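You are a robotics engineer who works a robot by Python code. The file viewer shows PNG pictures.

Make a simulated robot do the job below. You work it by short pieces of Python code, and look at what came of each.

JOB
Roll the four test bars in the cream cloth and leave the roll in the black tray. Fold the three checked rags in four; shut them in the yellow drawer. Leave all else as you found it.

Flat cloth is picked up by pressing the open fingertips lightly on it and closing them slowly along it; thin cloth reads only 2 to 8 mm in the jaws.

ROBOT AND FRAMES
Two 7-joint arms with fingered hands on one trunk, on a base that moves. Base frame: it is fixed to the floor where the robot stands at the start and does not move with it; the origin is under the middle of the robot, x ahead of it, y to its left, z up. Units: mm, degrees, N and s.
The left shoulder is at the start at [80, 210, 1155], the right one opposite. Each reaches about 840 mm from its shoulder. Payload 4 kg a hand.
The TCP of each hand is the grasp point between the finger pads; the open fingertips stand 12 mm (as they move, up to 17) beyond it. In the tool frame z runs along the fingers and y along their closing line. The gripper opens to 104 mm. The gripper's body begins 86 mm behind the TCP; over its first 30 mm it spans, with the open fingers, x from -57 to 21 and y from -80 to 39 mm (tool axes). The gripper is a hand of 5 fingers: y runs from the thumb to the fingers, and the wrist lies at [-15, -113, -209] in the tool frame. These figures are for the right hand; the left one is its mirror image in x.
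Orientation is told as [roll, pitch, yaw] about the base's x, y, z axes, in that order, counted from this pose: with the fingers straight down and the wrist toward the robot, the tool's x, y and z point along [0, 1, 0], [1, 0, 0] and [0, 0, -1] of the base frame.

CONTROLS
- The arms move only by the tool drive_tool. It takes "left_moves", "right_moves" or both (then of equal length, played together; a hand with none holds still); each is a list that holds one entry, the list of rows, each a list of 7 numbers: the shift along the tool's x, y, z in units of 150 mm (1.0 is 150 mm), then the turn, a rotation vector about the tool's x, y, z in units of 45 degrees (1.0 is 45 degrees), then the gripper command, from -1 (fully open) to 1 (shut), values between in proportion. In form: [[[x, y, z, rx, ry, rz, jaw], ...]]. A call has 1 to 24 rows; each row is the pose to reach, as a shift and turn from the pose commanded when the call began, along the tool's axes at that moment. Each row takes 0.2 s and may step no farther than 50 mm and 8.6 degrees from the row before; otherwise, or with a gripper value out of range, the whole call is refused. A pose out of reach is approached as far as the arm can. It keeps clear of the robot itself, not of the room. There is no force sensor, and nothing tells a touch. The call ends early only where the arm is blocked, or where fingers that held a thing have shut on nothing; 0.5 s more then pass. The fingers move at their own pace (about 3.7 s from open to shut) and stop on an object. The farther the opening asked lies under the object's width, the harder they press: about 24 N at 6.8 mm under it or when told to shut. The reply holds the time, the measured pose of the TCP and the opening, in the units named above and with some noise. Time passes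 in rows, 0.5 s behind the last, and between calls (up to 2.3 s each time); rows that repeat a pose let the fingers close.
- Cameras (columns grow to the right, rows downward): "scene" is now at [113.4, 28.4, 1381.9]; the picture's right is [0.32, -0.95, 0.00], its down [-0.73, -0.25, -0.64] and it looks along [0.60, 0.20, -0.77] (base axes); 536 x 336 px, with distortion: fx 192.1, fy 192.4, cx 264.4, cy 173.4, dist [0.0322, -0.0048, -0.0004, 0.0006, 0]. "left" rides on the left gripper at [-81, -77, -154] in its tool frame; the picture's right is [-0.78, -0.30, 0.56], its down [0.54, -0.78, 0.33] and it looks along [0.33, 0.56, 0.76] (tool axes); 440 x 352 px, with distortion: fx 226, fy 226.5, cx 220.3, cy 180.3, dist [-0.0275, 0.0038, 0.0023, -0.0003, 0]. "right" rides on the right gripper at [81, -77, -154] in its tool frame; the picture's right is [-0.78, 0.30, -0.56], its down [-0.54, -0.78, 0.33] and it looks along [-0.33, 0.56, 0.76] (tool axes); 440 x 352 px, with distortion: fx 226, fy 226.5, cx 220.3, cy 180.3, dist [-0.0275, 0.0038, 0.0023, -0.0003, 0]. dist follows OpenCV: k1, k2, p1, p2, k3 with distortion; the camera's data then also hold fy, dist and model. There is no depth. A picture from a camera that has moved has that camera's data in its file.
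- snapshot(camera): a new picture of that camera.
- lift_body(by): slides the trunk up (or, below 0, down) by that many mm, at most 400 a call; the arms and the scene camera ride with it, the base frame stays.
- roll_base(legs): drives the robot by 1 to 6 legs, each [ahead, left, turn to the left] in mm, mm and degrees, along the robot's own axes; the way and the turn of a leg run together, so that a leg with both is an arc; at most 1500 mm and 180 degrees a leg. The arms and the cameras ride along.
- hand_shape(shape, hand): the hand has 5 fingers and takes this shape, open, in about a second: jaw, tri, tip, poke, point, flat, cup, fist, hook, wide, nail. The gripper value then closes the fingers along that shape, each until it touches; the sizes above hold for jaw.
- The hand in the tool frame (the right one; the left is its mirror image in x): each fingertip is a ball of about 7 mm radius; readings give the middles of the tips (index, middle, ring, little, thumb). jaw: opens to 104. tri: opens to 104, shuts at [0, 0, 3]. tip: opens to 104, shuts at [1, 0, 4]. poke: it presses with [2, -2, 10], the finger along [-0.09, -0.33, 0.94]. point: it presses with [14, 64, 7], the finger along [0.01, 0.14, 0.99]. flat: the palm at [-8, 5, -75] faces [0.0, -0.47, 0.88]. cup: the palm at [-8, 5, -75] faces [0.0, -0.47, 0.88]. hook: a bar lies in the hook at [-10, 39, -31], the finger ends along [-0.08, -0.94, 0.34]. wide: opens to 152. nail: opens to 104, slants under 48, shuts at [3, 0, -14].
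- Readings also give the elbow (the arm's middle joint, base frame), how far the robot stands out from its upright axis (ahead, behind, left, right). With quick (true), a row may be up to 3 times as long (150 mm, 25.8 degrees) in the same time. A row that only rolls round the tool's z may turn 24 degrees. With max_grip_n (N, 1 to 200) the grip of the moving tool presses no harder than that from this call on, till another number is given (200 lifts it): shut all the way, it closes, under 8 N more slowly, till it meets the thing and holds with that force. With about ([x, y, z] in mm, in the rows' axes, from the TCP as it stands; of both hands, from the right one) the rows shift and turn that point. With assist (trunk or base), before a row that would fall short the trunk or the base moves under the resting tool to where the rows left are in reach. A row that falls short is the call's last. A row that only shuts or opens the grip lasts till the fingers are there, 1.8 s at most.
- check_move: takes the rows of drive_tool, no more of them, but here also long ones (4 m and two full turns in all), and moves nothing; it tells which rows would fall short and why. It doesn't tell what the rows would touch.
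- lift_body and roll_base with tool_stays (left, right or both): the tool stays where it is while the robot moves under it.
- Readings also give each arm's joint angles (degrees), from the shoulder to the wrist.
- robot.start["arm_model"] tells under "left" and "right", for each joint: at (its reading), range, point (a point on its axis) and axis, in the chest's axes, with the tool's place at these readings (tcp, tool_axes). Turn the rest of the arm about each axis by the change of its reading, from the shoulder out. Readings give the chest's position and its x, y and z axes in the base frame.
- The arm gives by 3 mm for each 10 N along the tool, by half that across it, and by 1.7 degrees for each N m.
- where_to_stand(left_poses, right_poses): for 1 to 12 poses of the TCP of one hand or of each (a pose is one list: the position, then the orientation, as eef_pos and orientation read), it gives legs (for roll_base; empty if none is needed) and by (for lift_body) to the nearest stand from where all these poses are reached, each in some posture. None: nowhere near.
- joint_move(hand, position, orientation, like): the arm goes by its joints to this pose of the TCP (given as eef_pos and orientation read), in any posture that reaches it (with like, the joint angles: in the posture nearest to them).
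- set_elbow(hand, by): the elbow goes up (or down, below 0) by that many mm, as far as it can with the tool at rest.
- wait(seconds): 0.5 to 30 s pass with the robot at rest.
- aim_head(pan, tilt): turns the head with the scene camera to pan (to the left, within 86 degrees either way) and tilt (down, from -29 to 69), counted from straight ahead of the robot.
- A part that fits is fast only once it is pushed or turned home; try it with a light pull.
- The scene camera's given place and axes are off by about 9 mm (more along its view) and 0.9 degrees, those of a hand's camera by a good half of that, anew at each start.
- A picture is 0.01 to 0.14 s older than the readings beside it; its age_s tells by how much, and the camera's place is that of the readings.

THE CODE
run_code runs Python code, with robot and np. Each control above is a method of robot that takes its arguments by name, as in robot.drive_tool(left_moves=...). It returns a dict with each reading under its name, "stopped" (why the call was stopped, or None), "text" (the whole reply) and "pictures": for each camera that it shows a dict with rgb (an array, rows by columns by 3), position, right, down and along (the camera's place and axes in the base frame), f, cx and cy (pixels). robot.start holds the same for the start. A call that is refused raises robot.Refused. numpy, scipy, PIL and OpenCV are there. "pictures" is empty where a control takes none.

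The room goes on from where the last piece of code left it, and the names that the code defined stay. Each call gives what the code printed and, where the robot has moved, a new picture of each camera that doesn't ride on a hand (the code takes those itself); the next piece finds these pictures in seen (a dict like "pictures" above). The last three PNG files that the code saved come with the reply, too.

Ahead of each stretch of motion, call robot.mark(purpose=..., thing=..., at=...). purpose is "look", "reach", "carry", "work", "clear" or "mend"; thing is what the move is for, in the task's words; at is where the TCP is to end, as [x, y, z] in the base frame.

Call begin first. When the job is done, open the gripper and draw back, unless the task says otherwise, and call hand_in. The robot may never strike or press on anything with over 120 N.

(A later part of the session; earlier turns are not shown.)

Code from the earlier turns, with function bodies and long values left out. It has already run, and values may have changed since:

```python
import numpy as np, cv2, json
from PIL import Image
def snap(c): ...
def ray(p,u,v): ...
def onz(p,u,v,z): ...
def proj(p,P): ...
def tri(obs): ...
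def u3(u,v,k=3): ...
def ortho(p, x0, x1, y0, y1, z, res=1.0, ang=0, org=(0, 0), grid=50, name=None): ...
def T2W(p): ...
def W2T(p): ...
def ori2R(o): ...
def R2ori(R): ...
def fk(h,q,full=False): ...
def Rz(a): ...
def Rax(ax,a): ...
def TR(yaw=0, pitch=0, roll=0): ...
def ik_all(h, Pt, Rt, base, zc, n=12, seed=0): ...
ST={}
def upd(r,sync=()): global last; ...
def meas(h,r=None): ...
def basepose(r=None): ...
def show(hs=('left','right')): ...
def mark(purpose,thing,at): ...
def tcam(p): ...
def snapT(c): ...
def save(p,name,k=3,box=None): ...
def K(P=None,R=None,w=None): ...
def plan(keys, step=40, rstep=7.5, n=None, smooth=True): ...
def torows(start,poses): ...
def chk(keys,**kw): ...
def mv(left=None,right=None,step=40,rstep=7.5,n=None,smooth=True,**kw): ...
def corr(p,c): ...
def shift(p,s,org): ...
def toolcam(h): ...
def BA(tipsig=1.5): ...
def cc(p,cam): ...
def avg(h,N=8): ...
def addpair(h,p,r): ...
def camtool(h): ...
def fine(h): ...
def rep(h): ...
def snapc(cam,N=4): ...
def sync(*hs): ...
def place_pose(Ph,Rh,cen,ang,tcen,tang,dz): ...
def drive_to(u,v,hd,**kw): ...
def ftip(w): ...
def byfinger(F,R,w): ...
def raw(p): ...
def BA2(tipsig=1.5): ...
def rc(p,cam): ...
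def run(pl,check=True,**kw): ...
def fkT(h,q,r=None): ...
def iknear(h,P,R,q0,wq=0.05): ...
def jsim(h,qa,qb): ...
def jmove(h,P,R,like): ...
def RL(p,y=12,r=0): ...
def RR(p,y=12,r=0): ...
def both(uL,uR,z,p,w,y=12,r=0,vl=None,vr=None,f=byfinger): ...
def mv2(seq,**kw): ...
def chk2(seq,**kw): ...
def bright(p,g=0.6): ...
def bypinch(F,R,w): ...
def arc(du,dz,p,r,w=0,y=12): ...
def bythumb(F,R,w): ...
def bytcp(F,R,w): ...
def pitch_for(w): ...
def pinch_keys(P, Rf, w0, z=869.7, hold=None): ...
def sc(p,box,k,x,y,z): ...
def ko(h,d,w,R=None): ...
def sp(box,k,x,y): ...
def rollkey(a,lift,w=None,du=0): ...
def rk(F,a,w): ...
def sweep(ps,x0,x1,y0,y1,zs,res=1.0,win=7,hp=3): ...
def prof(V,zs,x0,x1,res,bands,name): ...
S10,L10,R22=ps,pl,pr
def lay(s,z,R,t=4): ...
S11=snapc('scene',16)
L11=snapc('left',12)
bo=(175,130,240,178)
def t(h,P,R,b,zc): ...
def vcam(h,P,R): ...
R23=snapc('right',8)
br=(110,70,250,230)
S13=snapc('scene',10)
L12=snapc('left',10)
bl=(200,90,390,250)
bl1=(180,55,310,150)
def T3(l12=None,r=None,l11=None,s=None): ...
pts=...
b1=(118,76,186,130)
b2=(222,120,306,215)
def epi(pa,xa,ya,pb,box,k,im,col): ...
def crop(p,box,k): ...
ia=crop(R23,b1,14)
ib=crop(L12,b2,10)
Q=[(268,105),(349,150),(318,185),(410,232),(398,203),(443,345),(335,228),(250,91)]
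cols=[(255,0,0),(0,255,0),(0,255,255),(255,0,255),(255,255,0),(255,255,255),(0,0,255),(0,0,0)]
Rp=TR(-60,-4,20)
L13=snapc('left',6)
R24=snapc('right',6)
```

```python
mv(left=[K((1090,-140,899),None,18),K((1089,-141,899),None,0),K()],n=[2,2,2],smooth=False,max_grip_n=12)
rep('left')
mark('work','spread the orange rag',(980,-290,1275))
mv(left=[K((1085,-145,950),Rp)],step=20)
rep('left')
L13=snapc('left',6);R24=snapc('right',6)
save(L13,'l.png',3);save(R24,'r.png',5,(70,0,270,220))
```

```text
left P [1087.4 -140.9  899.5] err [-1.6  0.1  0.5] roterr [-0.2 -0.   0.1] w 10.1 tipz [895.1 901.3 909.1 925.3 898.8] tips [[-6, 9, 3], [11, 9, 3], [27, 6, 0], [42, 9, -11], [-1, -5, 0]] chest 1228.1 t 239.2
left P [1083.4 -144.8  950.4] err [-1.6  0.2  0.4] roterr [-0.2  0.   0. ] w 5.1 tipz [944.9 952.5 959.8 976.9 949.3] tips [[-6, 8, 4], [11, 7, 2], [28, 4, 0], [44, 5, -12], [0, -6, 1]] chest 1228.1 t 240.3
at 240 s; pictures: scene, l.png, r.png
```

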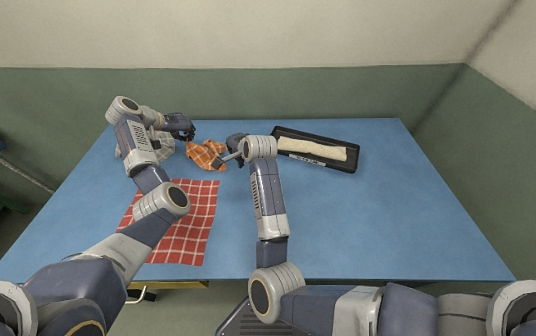

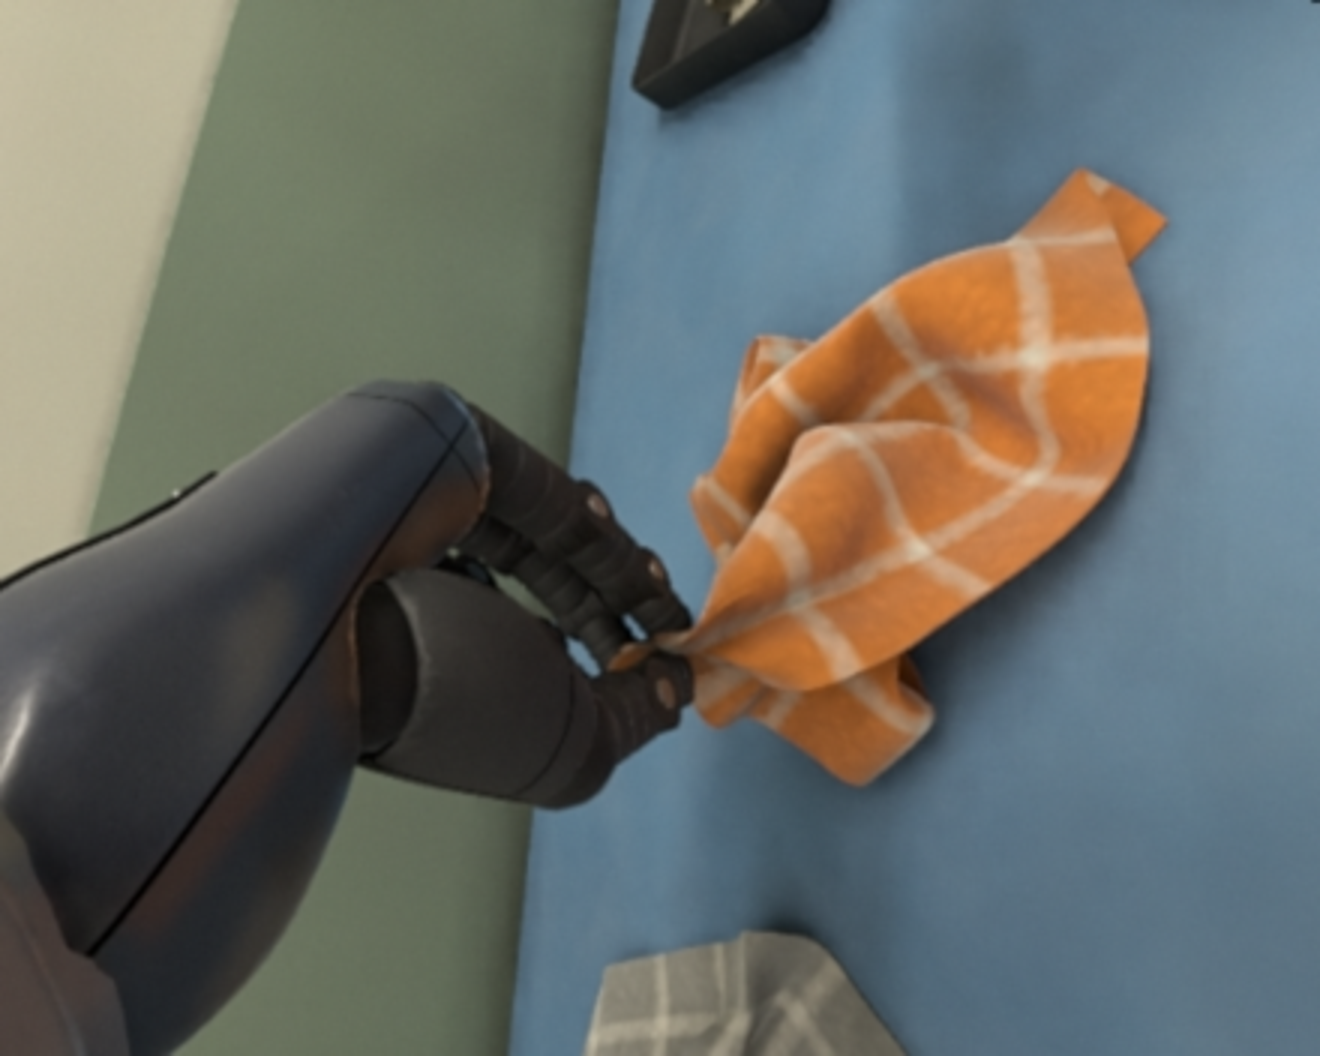

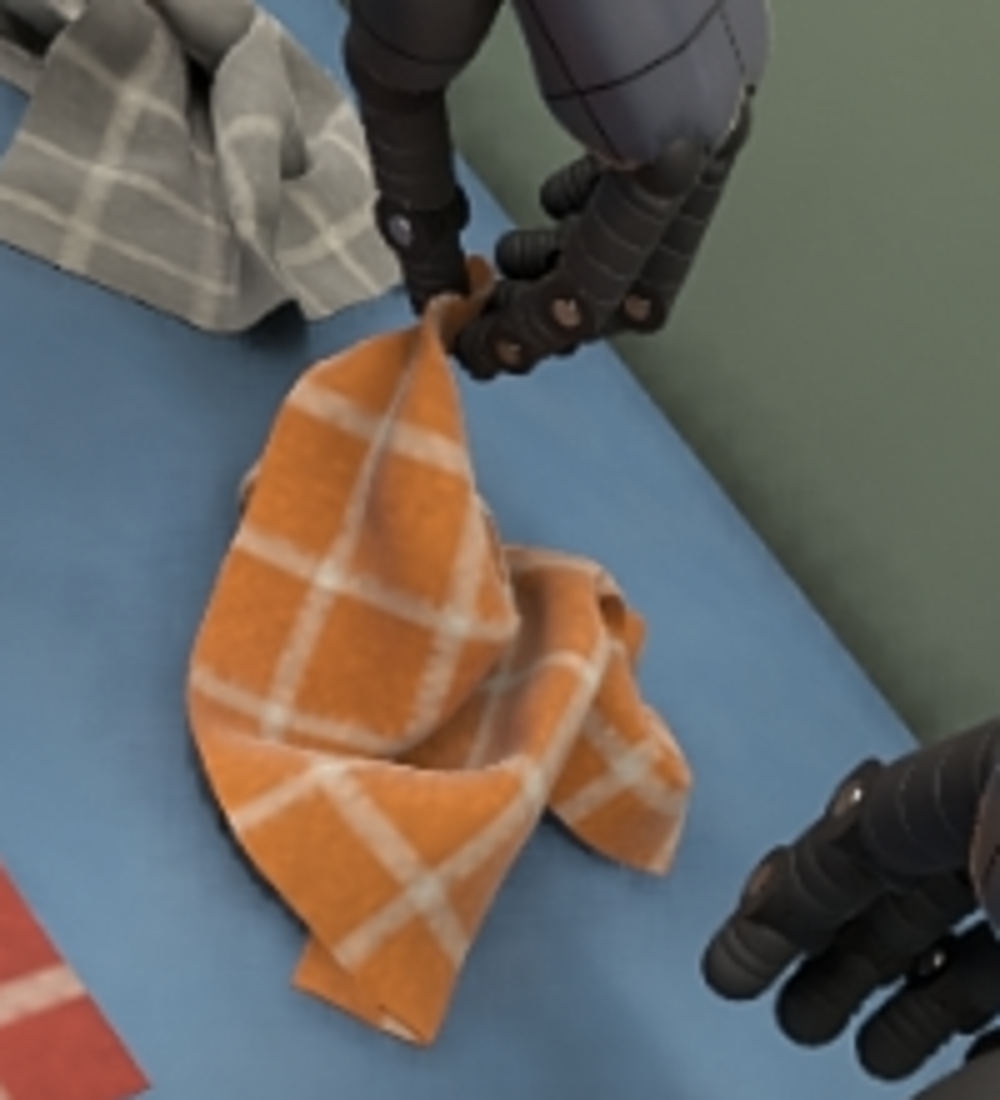

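```python
mv(left=[K((1060,-185,1090),TR(-48,-12,14)),K((1000,-265,1270),TR(-25,-30,5))],
   right=[K((935,-430,985),TR(33,-24)),K((915,-470,1000),TR(40,-35),50)],step=28)
show()
S14=snapc('scene',8);R24=snapc('right',6);L13=snapc('left',6)
save(S14,'s.png',6,(130,20,310,220));save(R24,'r.png',3);save(L13,'l.png',3)
```

```text
t 244.1 base [ 383.3 -438.7   -0.9] chest z 1227.9
left P [ 997.5 -265.2 1270.2] ori [  5.  -30.1 -25.1] err [-2.5 -0.2  0.2] w 3.5 q [-15.3, 76.1, 31.1, 93.3, -0.9, -102.9, -37.4] elb [ 741. -322. 1139.]
right P [ 915.3 -470.1 1001.6] ori [  0.2 -35.   40. ] err [ 0.3 -0.1  1.6] w 50.2 q [-53.4, 22.9, 56.1, 107.6, 32.1, -68.9, -47.8] elb [ 513. -558.  947.]
at 248 s; pictures: scene, s.png, r.png, l.png
```

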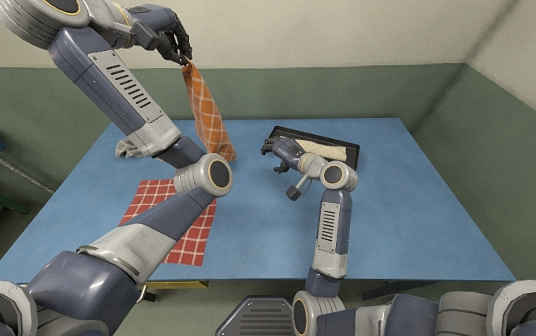

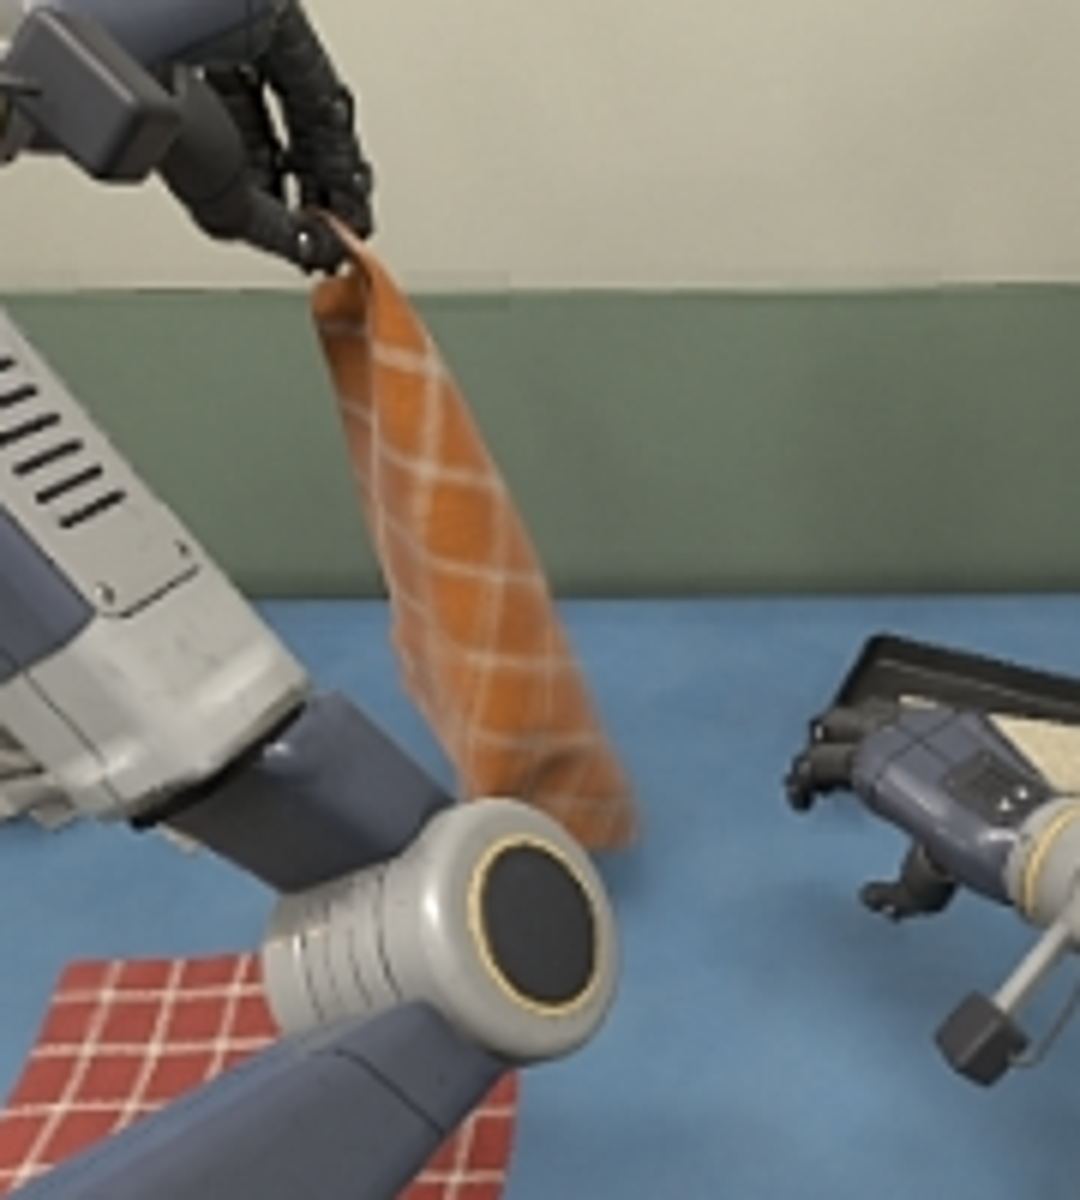

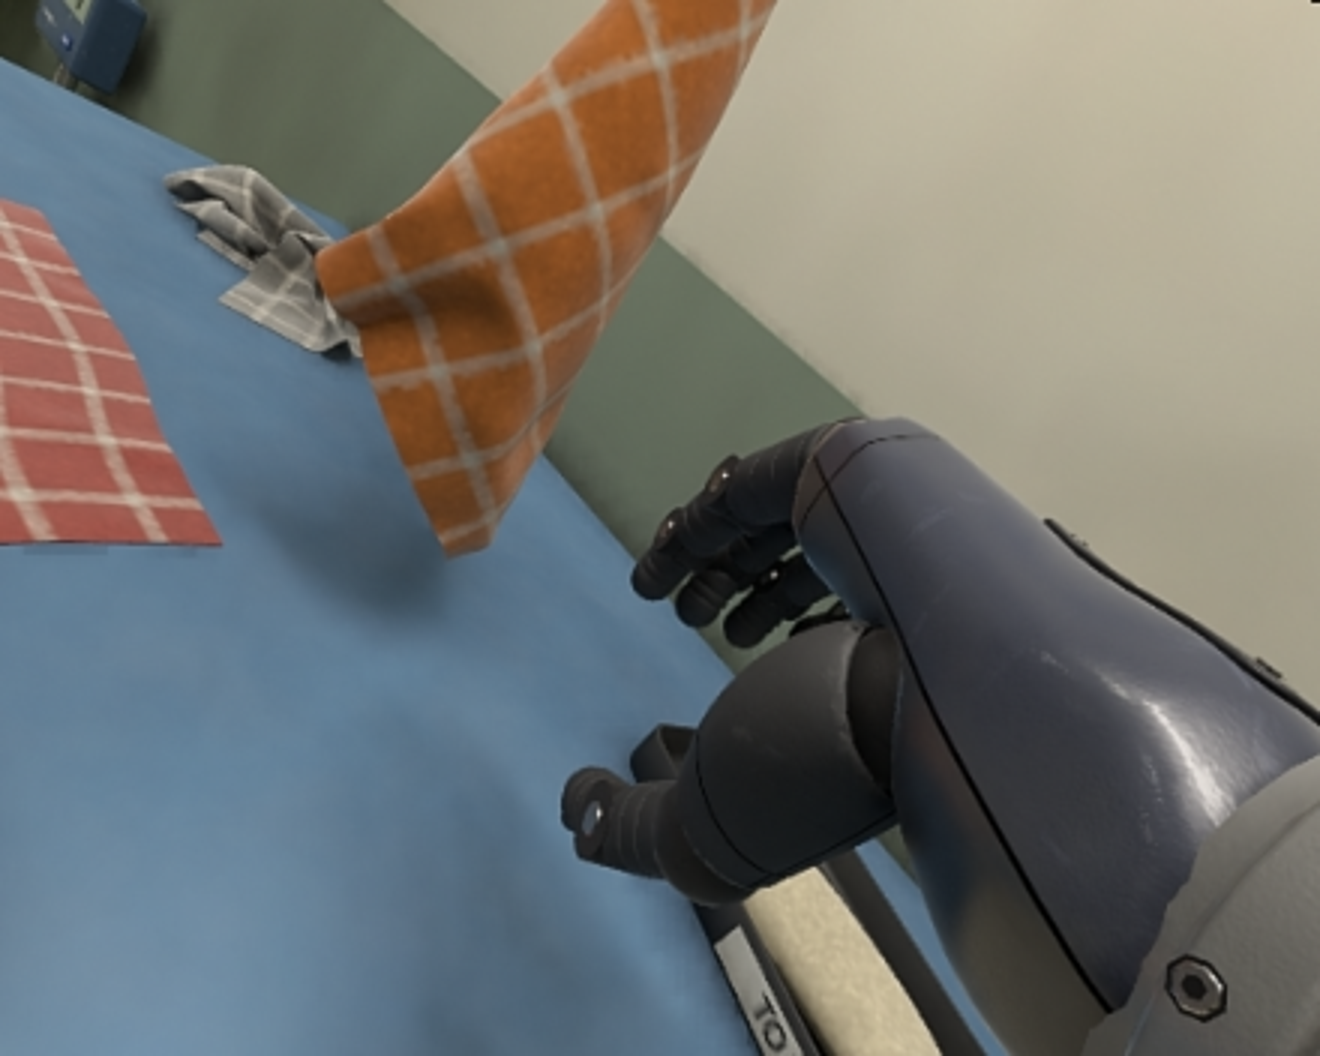

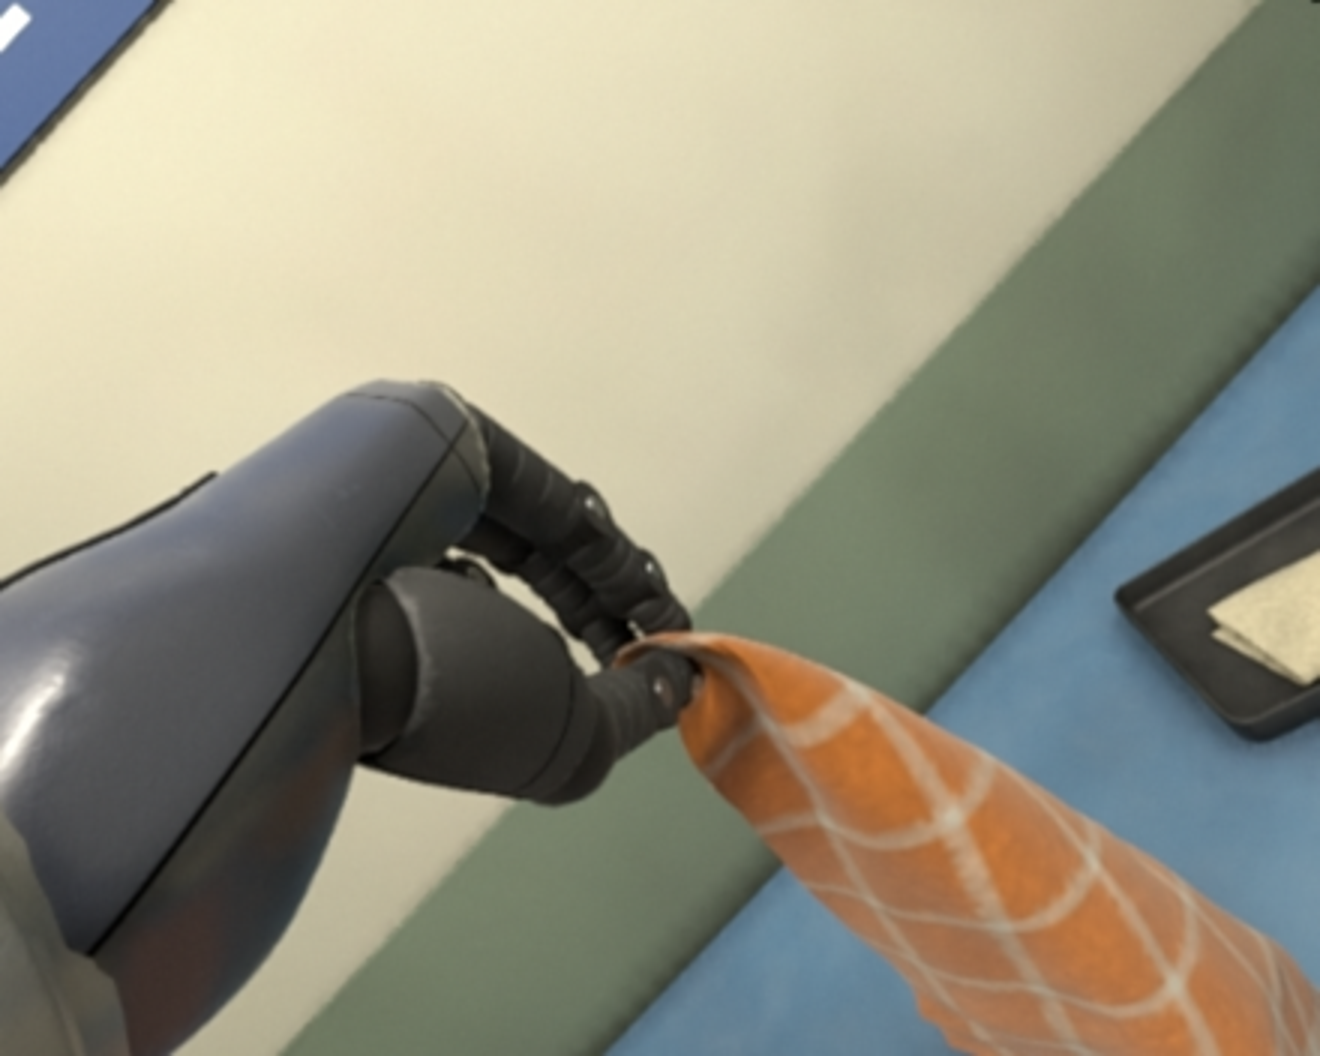

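```python
S14=snapc('scene',4);R24=snapc('right',3);L13=snapc('left',3)
bs=(165,50,255,175);br=(90,0,270,200)
save(S14,'s.png',8,bs);save(R24,'r.png',5,br);save(L13,'l.png',4,(200,190,440,352))
Pl=meas('left')[0]
for z in range(980,1050,10):
    X=onz(R24,*u3(318,255),z);print(z,X.round(),np.linalg.norm(X-Pl).round(),proj(S14,X).round(),proj(L13,X).round())
```

```text
980 [ 973. -189.  980.] 301.0 [[189. 153.]] [[349. 416.]]
990 [ 952. -219.  990.] 288.0 [[196. 155.]] [[378. 417.]]
1000 [ 931. -248. 1000.] 279.0 [[203. 157.]] [[412. 417.]]
1010 [ 911. -278. 1010.] 275.0 [[210. 160.]] [[455. 417.]]
1020 [ 890. -307. 1020.] 275.0 [[218. 162.]] [[509. 418.]]
1030 [ 870. -337. 1030.] 281.0 [[226. 165.]] [[580. 420.]]
1040 [ 849. -366. 1040.] 292.0 [[235. 168.]] [[686. 428.]]
at 248 s; pictures: s.png, r.png, l.png
```

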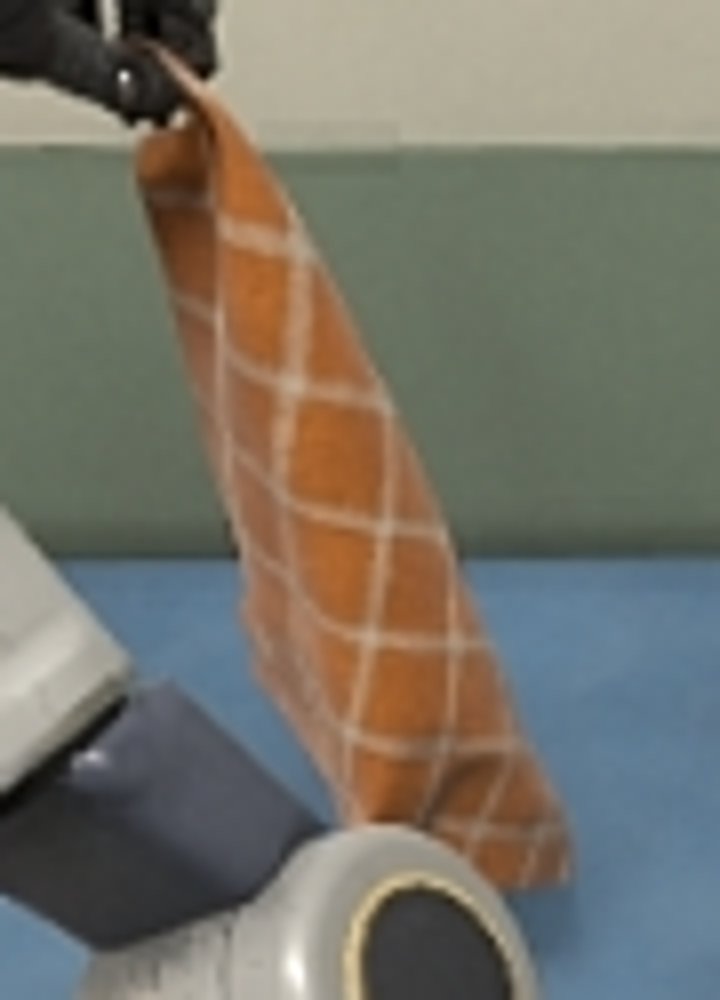

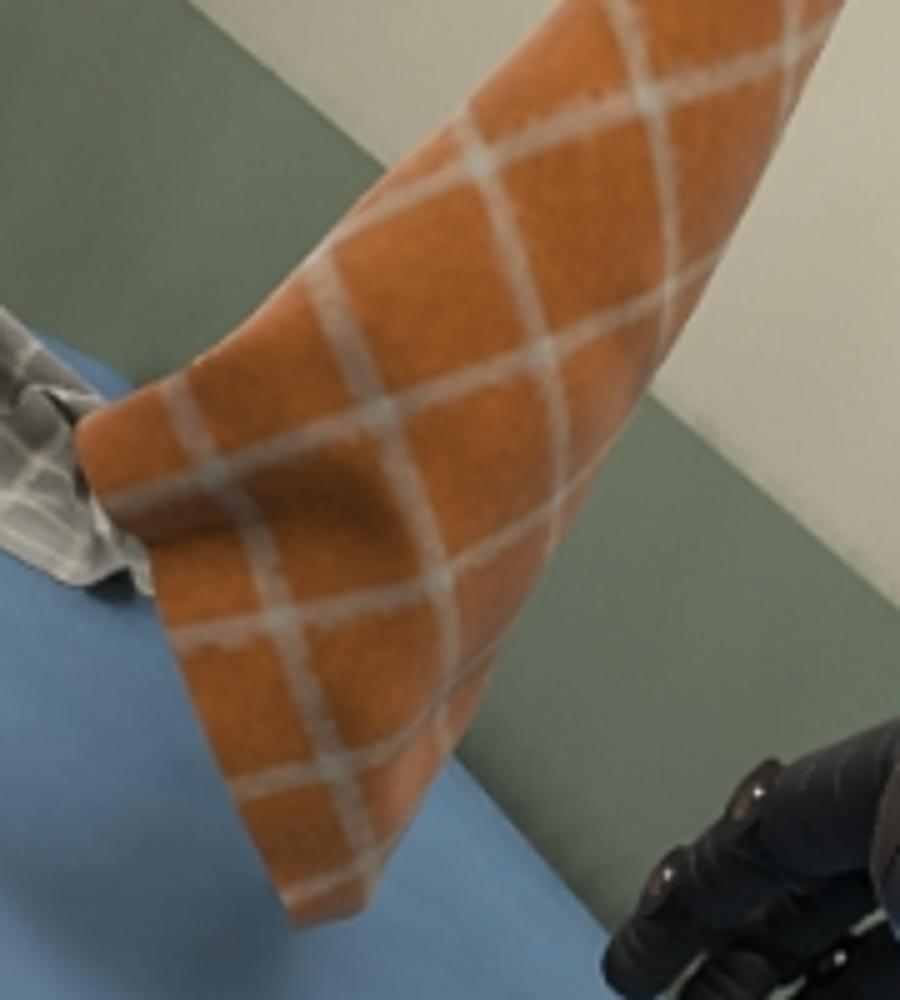

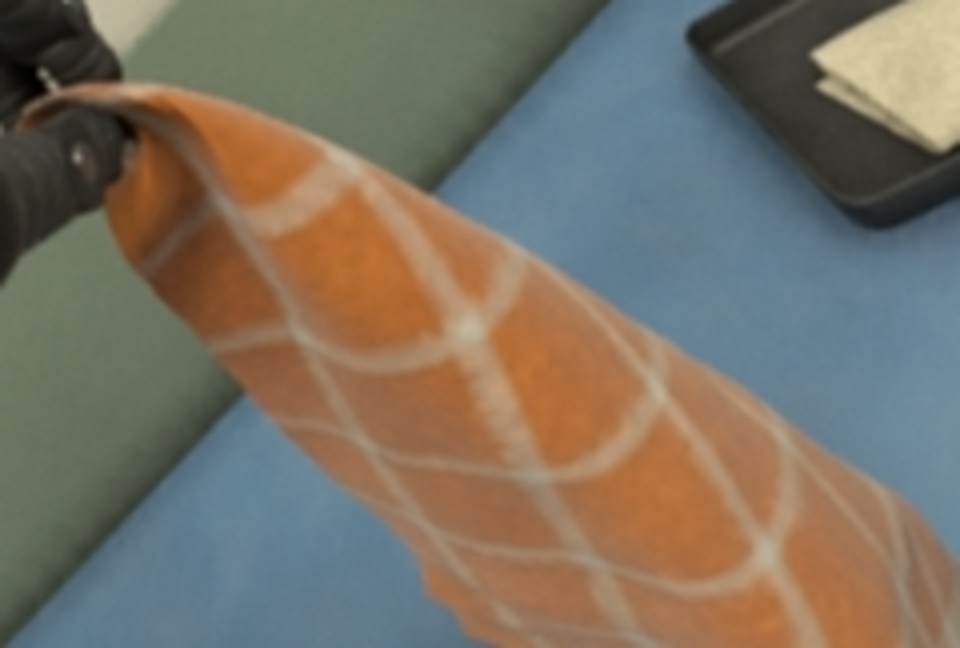

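```python
bl=(200,190,440,352)
def T3(s=None,l=None,r=None):
    o=[]
    if s:o.append((S14,*sp(bs,8,*s)))
    if l:o.append((L13,*sp(bl,4,*l)))
    if r:o.append((R24,*sp(br,5,*r)))
    X,e=tri(o);d=X-Pl;return X,e,'rel',d.round(),'az',round(np.degrees(np.arctan2(d[1],d[0])))
print('h6',T3((145,200),(145,275)));print('h5',T3((175,297),(210,350)));print('h4',T3((203,410),(275,420)))
print('c6,1',T3((217,207),(225,205)));print('c5,1',T3((220,335),(295,330)));print('c4,1',T3((228,440),(365,440)));print('c3,1',T3((243,535),(430,530)))
print('6,2',T3((300,243),(355,170)));print('5,2',T3((292,387),(467,330)));print('4,2',T3((283,490),(530,475)));print('3,2',T3((292,580),(590,560)))
print('5,3',T3((388,405),(655,385)));print('4,3',T3((385,528),(768,555)))
print('a',T3((385,528),(768,555),(650,100)));print('b',T3((372,638),None,(478,160)));print('c',T3((455,643),None,(545,350)));print('d',T3((452,748),None,(383,412)));print('e',T3((350,735),None,(320,250)))
print('bump',T3((243,605),(428,590)),T3((255,672),(468,637)))
```

```text
h6 (array([ 994.2, -249.7, 1233.9]), [0.2, 0.2], 'rel', array([ -3.,  16., -36.]), 'az', 102)
h5 (array([1008.1, -242.4, 1195.6]), [0.5, 0.5], 'rel', array([ 11.,  23., -75.]), 'az', 65)
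h4 (array([1027.6, -231.6, 1143.3]), [0.4, 0.4], 'rel', array([  30.,   34., -127.]), 'az', 48)
c6,1 (array([ 991.6, -272.2, 1232.9]), [0.3, 0.3], 'rel', array([ -6.,  -7., -37.]), 'az', -130)
c5,1 (array([ 997.7, -259.1, 1189.1]), [1.4, 1.4], 'rel', array([  0.,   6., -81.]), 'az', 88)
c4,1 (array([ 996.4, -249.8, 1150.5]), [0.7, 0.7], 'rel', array([  -1.,   15., -120.]), 'az', 94)
c3,1 (array([ 997. , -242.2, 1110.3]), [0.2, 0.2], 'rel', array([  -0.,   23., -160.]), 'az', 91)
6,2 (array([ 980.5, -296.9, 1225.5]), [1.5, 1.5], 'rel', array([-17., -32., -45.]), 'az', -118)
5,2 (array([ 966.8, -287.5, 1187.3]), [0.3, 0.3], 'rel', array([-31., -22., -83.]), 'az', -144)
4,2 (array([ 961.4, -275. , 1152.4]), [0.8, 0.8], 'rel', array([ -36.,  -10., -118.]), 'az', -165)
3,2 (array([ 961.9, -268.6, 1115.7]), [0.1, 0.1], 'rel', array([ -36.,   -3., -154.]), 'az', -175)
5,3 (array([ 939.9, -312.9, 1189.4]), [12.0, 12.0], 'rel', array([-58., -48., -81.]), 'az', -140)
4,3 (array([ 927.4, -305.3, 1155. ]), [11.9, 11.9], 'rel', array([ -70.,  -40., -115.]), 'az', -150)
a (array([ 946.6, -307.1, 1136.5]), [9.5, 19.4, 12.2], 'rel', array([ -51.,  -42., -134.]), 'az', -141)
b (array([ 942.8, -298. , 1104.7]), [0.2, 0.2], 'rel', array([ -55.,  -33., -165.]), 'az', -149)
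c (array([ 965.4, -321.4, 1084.1]), [0.6, 0.6], 'rel', array([ -32.,  -56., -186.]), 'az', -120)
d (array([ 940.9, -317. , 1052.9]), [0.1, 0.1], 'rel', array([ -57.,  -52., -217.]), 'az', -138)
e (array([ 932.6, -283.6, 1069.1]), [1.2, 1.2], 'rel', array([ -65.,  -18., -201.]), 'az', -164)
bump (array([1018.2, -222.3, 1061.6]), [1.4, 1.4], 'rel', array([  21.,   43., -209.]), 'az', 64) (array([1023.3, -215. , 1022.5]), [1.3, 1.3], 'rel', array([  26.,   50., -248.]), 'az', 63)
at 248 s; pictures: none, as the robot has not moved
```

```python
mark('work','spread the orange rag',(900,-380,1280))
kl=[K((900,-375,1282),TR(-85,-78,0))];kr=[K((925,-560,1010),TR(10,0,58),50)]
chk({'left':kl,'right':kr},rstep=6)
pl_=plan({'left':kl},rstep=6)['left'];q=np.array(last['left_joint angles'])
for P,R,w in pl_[::2]+[pl_[-1]]:
    q,e=iknear('left',P,R,q);print(q.round(),round(e,1),fkT('left',q)[2][3].round())
```

```text
14 rows: every row is in reach
left fingertips at the last pose, as now bent (base frame): [[965.0, -108.0, 1290.0], [980.0, -102.0, 1288.0], [993.0, -92.0, 1285.0], [1004.0, -75.0, 1289.0], [968.0, -101.0, 1276.0]]
right fingertips at the last pose, as now bent (base frame): [[1073.0, -250.0, 1014.0], [1077.0, -258.0, 999.0], [1083.0, -267.0, 987.0], [1093.0, -284.0, 981.0], [1017.0, -283.0, 1009.0]]
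[ -16.   76.   35.   94.    4. -103.  -39.] 0.0 [ 740. -326. 1137.]
[ -17.   75.   42.   95.   14. -106.  -42.] 0.0 [ 737. -332. 1135.]
[ -18.   74.   49.   95.   24. -109.  -45.] 0.0 [ 734. -340. 1134.]
[ -19.   74.   55.   94.   33. -111.  -48.] 0.0 [ 731. -347. 1134.]
[ -21.   74.   61.   91.   42. -114.  -50.] 0.0 [ 727. -355. 1133.]
[ -21.   70.   62.   87.   54. -114.  -50.] 0.0 [ 722. -354. 1118.]
[ -22.   68.   63.   82.   65. -114.  -51.] 0.0 [ 716. -356. 1107.]
[ -22.   67.   63.   80.   71. -114.  -51.] 0.0 [ 712. -357. 1102.]
at 248 s; pictures: scene
```

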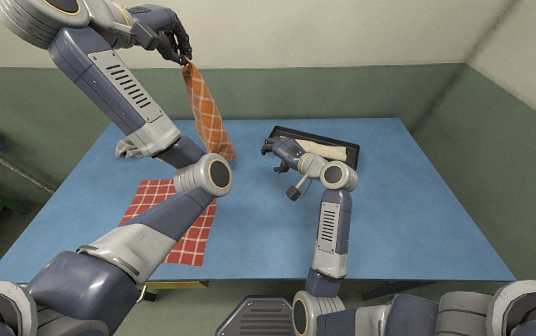

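```python
Pn,Rn=np.array([900,-375,1282.]),TR(-85,-78,0)
o=ik_all('left',Pn,Rn,basepose(),last['chest position'][2],16)
for s in o: print(s)
q0=np.array(last['left_joint angles'])
qa,e=iknear('left',Pn,Rn,np.array([5,55,-15,80,70,-85,-30.]));print(qa.round(),e);jsim('left',q0,qa)
```

```text
(array([ 48.,  70., -67.,  78.,  -6.,  57.,  95.]), array([ 642.,  -15., 1119.]), 54)
(array([ 23.,  50., -17.,  79., 125., -72., -57.]), array([ 665., -145., 1022.]), 39)
(array([ 17.,  49.,  -8.,  79., 119., -76., -55.]), array([ 669., -168., 1017.]), 39)
(array([ 15.,  49.,  -4.,  79., 116., -78., -54.]), array([ 671., -179., 1017.]), 37)
(array([ 11.,  49.,   1.,  79., 113., -80., -53.]), array([ 674., -194., 1016.]), 35)
(array([ 10.,  49.,   3.,  79., 111., -81., -53.]), array([ 675., -199., 1016.]), 34)
(array([  4.,  49.,  12.,  79., 106., -85., -51.]), array([ 680., -222., 1019.]), 30)
(array([  5.,  49.,  11.,  79., 107., -85., -51.]), array([ 679., -220., 1019.]), 30)
(array([  3.,  50.,  14.,  79., 105., -86., -51.]), array([ 681., -227., 1020.]), 29)
(array([ -4.,  52.,  26.,  79.,  98., -92., -50.]), array([ 687., -259., 1029.]), 23)
(array([ -7.,  53.,  31.,  78.,  95., -95., -50.]), array([ 691., -272., 1035.]), 20)
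(array([ -17.,   60.,   50.,   79.,   81., -105.,  -50.]), array([ 701., -324., 1068.]), 10)
[  5.  49.  11.  80. 107. -85. -51.] 0.04429016198344748
0.0 [ 995. -266. 1272.] [  5. -30. -25.] wrist [ 809. -183. 1396.] elb [ 742. -324. 1139.]
0.17 [1002. -306. 1270.] [  8. -35. -40.] wrist [ 828. -182. 1376.] elb [ 739. -304. 1116.]
0.33 [ 995. -343. 1265.] [ 10. -40. -54.] wrist [ 846. -178. 1351.] elb [ 733. -285. 1094.]
0.5 [ 977. -373. 1261.] [ 10. -46. -66.] wrist [ 863. -173. 1323.] elb [ 724. -267. 1073.]
0.67 [ 952. -390. 1262.] [  9. -55. -76.] wrist [ 877. -165. 1290.] elb [ 713. -250. 1053.]
0.83 [ 924. -391. 1269.] [  6. -65. -83.] wrist [ 888. -156. 1254.] elb [ 698. -234. 1034.]
1.0 [ 900. -375. 1282.] [ -0. -78. -85.] wrist [ 895. -146. 1215.] elb [ 682. -221. 1016.]
at 248 s; pictures: none, as the robot has not moved
```

```python
mark('reach','orange rag, second corner',(915,-440,1005))
mv(right=kr,rstep=8)
mark('work','spread the orange rag',Pn)
jmove('left',Pn,Rn,[20,50,-13,79,122,-74,-56])
show()
S14=snapc('scene',1);R24=snapc('right',1)
S14=snapc('scene',1);R24=snapc('right',1);L13=snapc('left',1)
save(S14,'s.png',3);save(R24,'r.png',3);save(L13,'l.png',3)
```

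```text
Traceback (most recent call last):
  File "code110", line 4, in <module>
    jmove('left',Pn,Rn,[20,50,-13,79,122,-74,-56])
    ~~~~~^^^^^^^^^^^^^^^^^^^^^^^^^^^^^^^^^^^^^^^^^
  File "code42", line 3, in jmove
    r=robot.joint_move(hand=h,position=[float(x) for x in T2W(P)],orientation=[float(x) for x in R2ori(RT@R)],like=[float(x) for x in like])
Refused: it found no way there; nothing moved
at 251 s; pictures: scene
```

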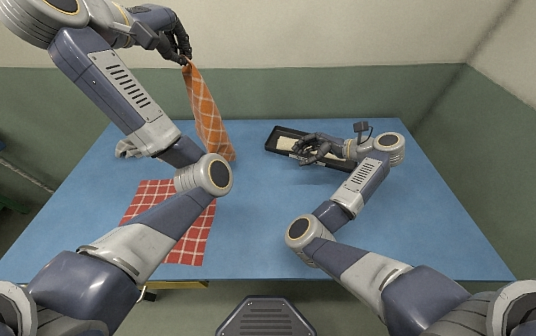

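```python
P0,R0_,_=ST['left']
o=ik_all('left',P0,R0_,basepose(),last['chest position'][2],16)
for s in sorted(o,key=lambda s:s[1][1]): print(s)
q,e=iknear('left',P0,R0_,np.array([12,68,0,93,0,-100,-60.]));print(q.round(),fkT('left',q)[2][3].round())
for P,R,w in pl_[::2]+[pl_[-1]]:
    q,e=iknear('left',P,R,q);print(q.round(),round(e,1),fkT('left',q)[2][3].round())
```

```text
(array([-40., 110.,  74.,  91., -47., -84., -75.]), array([ 665., -433., 1324.]), 14)
(array([ -18.,   78.,   35.,   91.,   -5., -101.,  -41.]), array([ 735., -336., 1149.]), 14)
(array([  5.,  70.,   5.,  91.,  22., -97., -17.]), array([ 738., -213., 1106.]), 18)
(array([  5.,  70.,   4.,  91.,  23., -97., -17.]), array([ 738., -211., 1106.]), 18)
(array([  9.,  69.,  -1.,  91.,  27., -95., -13.]), array([ 735., -190., 1105.]), 20)
(array([ 14.,  70.,  -6.,  91.,  31., -94., -10.]), array([ 732., -167., 1106.]), 21)
(array([ 14.,  70.,  -7.,  91.,  32., -93.,  -9.]), array([ 731., -166., 1106.]), 22)
(array([ 19.,  71., -13.,  91.,  36., -91.,  -6.]), array([ 726., -141., 1111.]), 24)
(array([ 21.,  71., -15.,  91.,  38., -90.,  -4.]), array([ 723., -131., 1113.]), 25)
(array([ 31.,  75., -28.,  91.,  47., -83.,   3.]), array([ 707.,  -82., 1133.]), 32)
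(array([ 35.,  77., -34.,  91.,  52., -79.,   6.]), array([ 698.,  -60., 1146.]), 36)
(array([ 40.,  81., -40.,  91.,  57., -74.,  10.]), array([ 685.,  -37., 1166.]), 41)
(array([ 46.,  87., -50.,  91.,  64., -67.,  15.]), array([ 665.,   -9., 1199.]), 37)
[  -6.   72.   20.   92.   10. -101.  -28.] [ 746. -274. 1117.]
[  -7.   71.   23.   94.   15. -102.  -29.] 0.0 [ 744. -278. 1112.]
[  -8.   69.   30.   95.   26. -103.  -32.] 0.0 [ 739. -285. 1103.]
[  -9.   67.   36.   95.   36. -103.  -36.] 0.0 [ 733. -294. 1096.]
[ -11.   66.   42.   94.   46. -104.  -39.] 0.0 [ 728. -304. 1090.]
[ -14.   64.   47.   91.   56. -106.  -42.] 0.0 [ 722. -315. 1086.]
[ -16.   64.   52.   87.   64. -107.  -45.] 0.0 [ 717. -326. 1083.]
[ -19.   64.   56.   83.   72. -109.  -48.] 0.0 [ 712. -338. 1083.]
[ -20.   64.   57.   80.   76. -110.  -50.] 0.0 [ 710. -344. 1084.]
at 251 s; pictures: none, as the robot has not moved
```

```python
Pm,Rm=np.array([950,-335,1282.]),TR(-70,-42,5)
o=ik_all('left',Pm,Rm,basepose(),last['chest position'][2],24)
o=[s for s in o if s[0][5]<0];s=min(o,key=lambda s:abs(s[1][1]+70));print(s);jsim('left',last['left_joint angles'],s[0])
jmove('left',Pm,Rm,s[0])
mv(left=[K(Pn,Rn)],rstep=6)
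show()
S14=snapc('scene',1);R24=snapc('right',1)
S14=snapc('scene',1);R24=snapc('right',1);L13=snapc('left',1)
save(S14,'s.png',3);save(R24,'r.png',3);save(L13,'l.png',3)
```

```text
(array([ 34.,  73., -29.,  78.,  99., -76., -36.]), array([ 695.,  -69., 1124.]), 39)
0.0 [ 995. -266. 1271.] [  5. -30. -25.] wrist [ 810. -183. 1396.] elb [ 742. -324. 1139.]
0.17 [1005. -282. 1312.] [ 15. -36. -39.] wrist [ 813. -180. 1411.] elb [ 752. -281. 1135.]
0.33 [1004. -304. 1332.] [ 23. -38. -52.] wrist [ 820. -179. 1419.] elb [ 754. -236. 1131.]
0.5 [ 996. -325. 1332.] [ 26. -38. -63.] wrist [ 832. -175. 1417.] elb [ 750. -192. 1128.]
0.67 [ 984. -340. 1318.] [ 24. -37. -70.] wrist [ 846. -167. 1406.] elb [ 740. -150. 1126.]
0.83 [ 970. -345. 1298.] [ 16. -39. -73.] wrist [ 862. -152. 1387.] elb [ 723. -109. 1124.]
1.0 [ 955. -339. 1278.] [  5. -42. -70.] wrist [ 877. -129. 1359.] elb [ 700.  -72. 1123.]
t 258.7 base [ 383.3 -438.7   -0.9] chest z 1227.7
left P [ 899.6 -375.7 1281.9] ori [  0.3 -78.1 -85.4] err [-0.4 -0.7 -0.1] w 3.5 q [37.1, 55.5, -40.4, 80.4, 143.2, -63.2, -65.9] elb [ 653.  -82. 1045.]
right P [ 925.7 -559.6 1010.5] ori [58.2  0.1 10.2] err [0.7 0.4 0.5] w 50.2 q [-24.2, 47.0, 64.0, 85.2, 25.4, -108.3, -11.9] elb [ 651. -552. 1017.]
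at 263 s; pictures: scene, s.png, r.png, l.png
```

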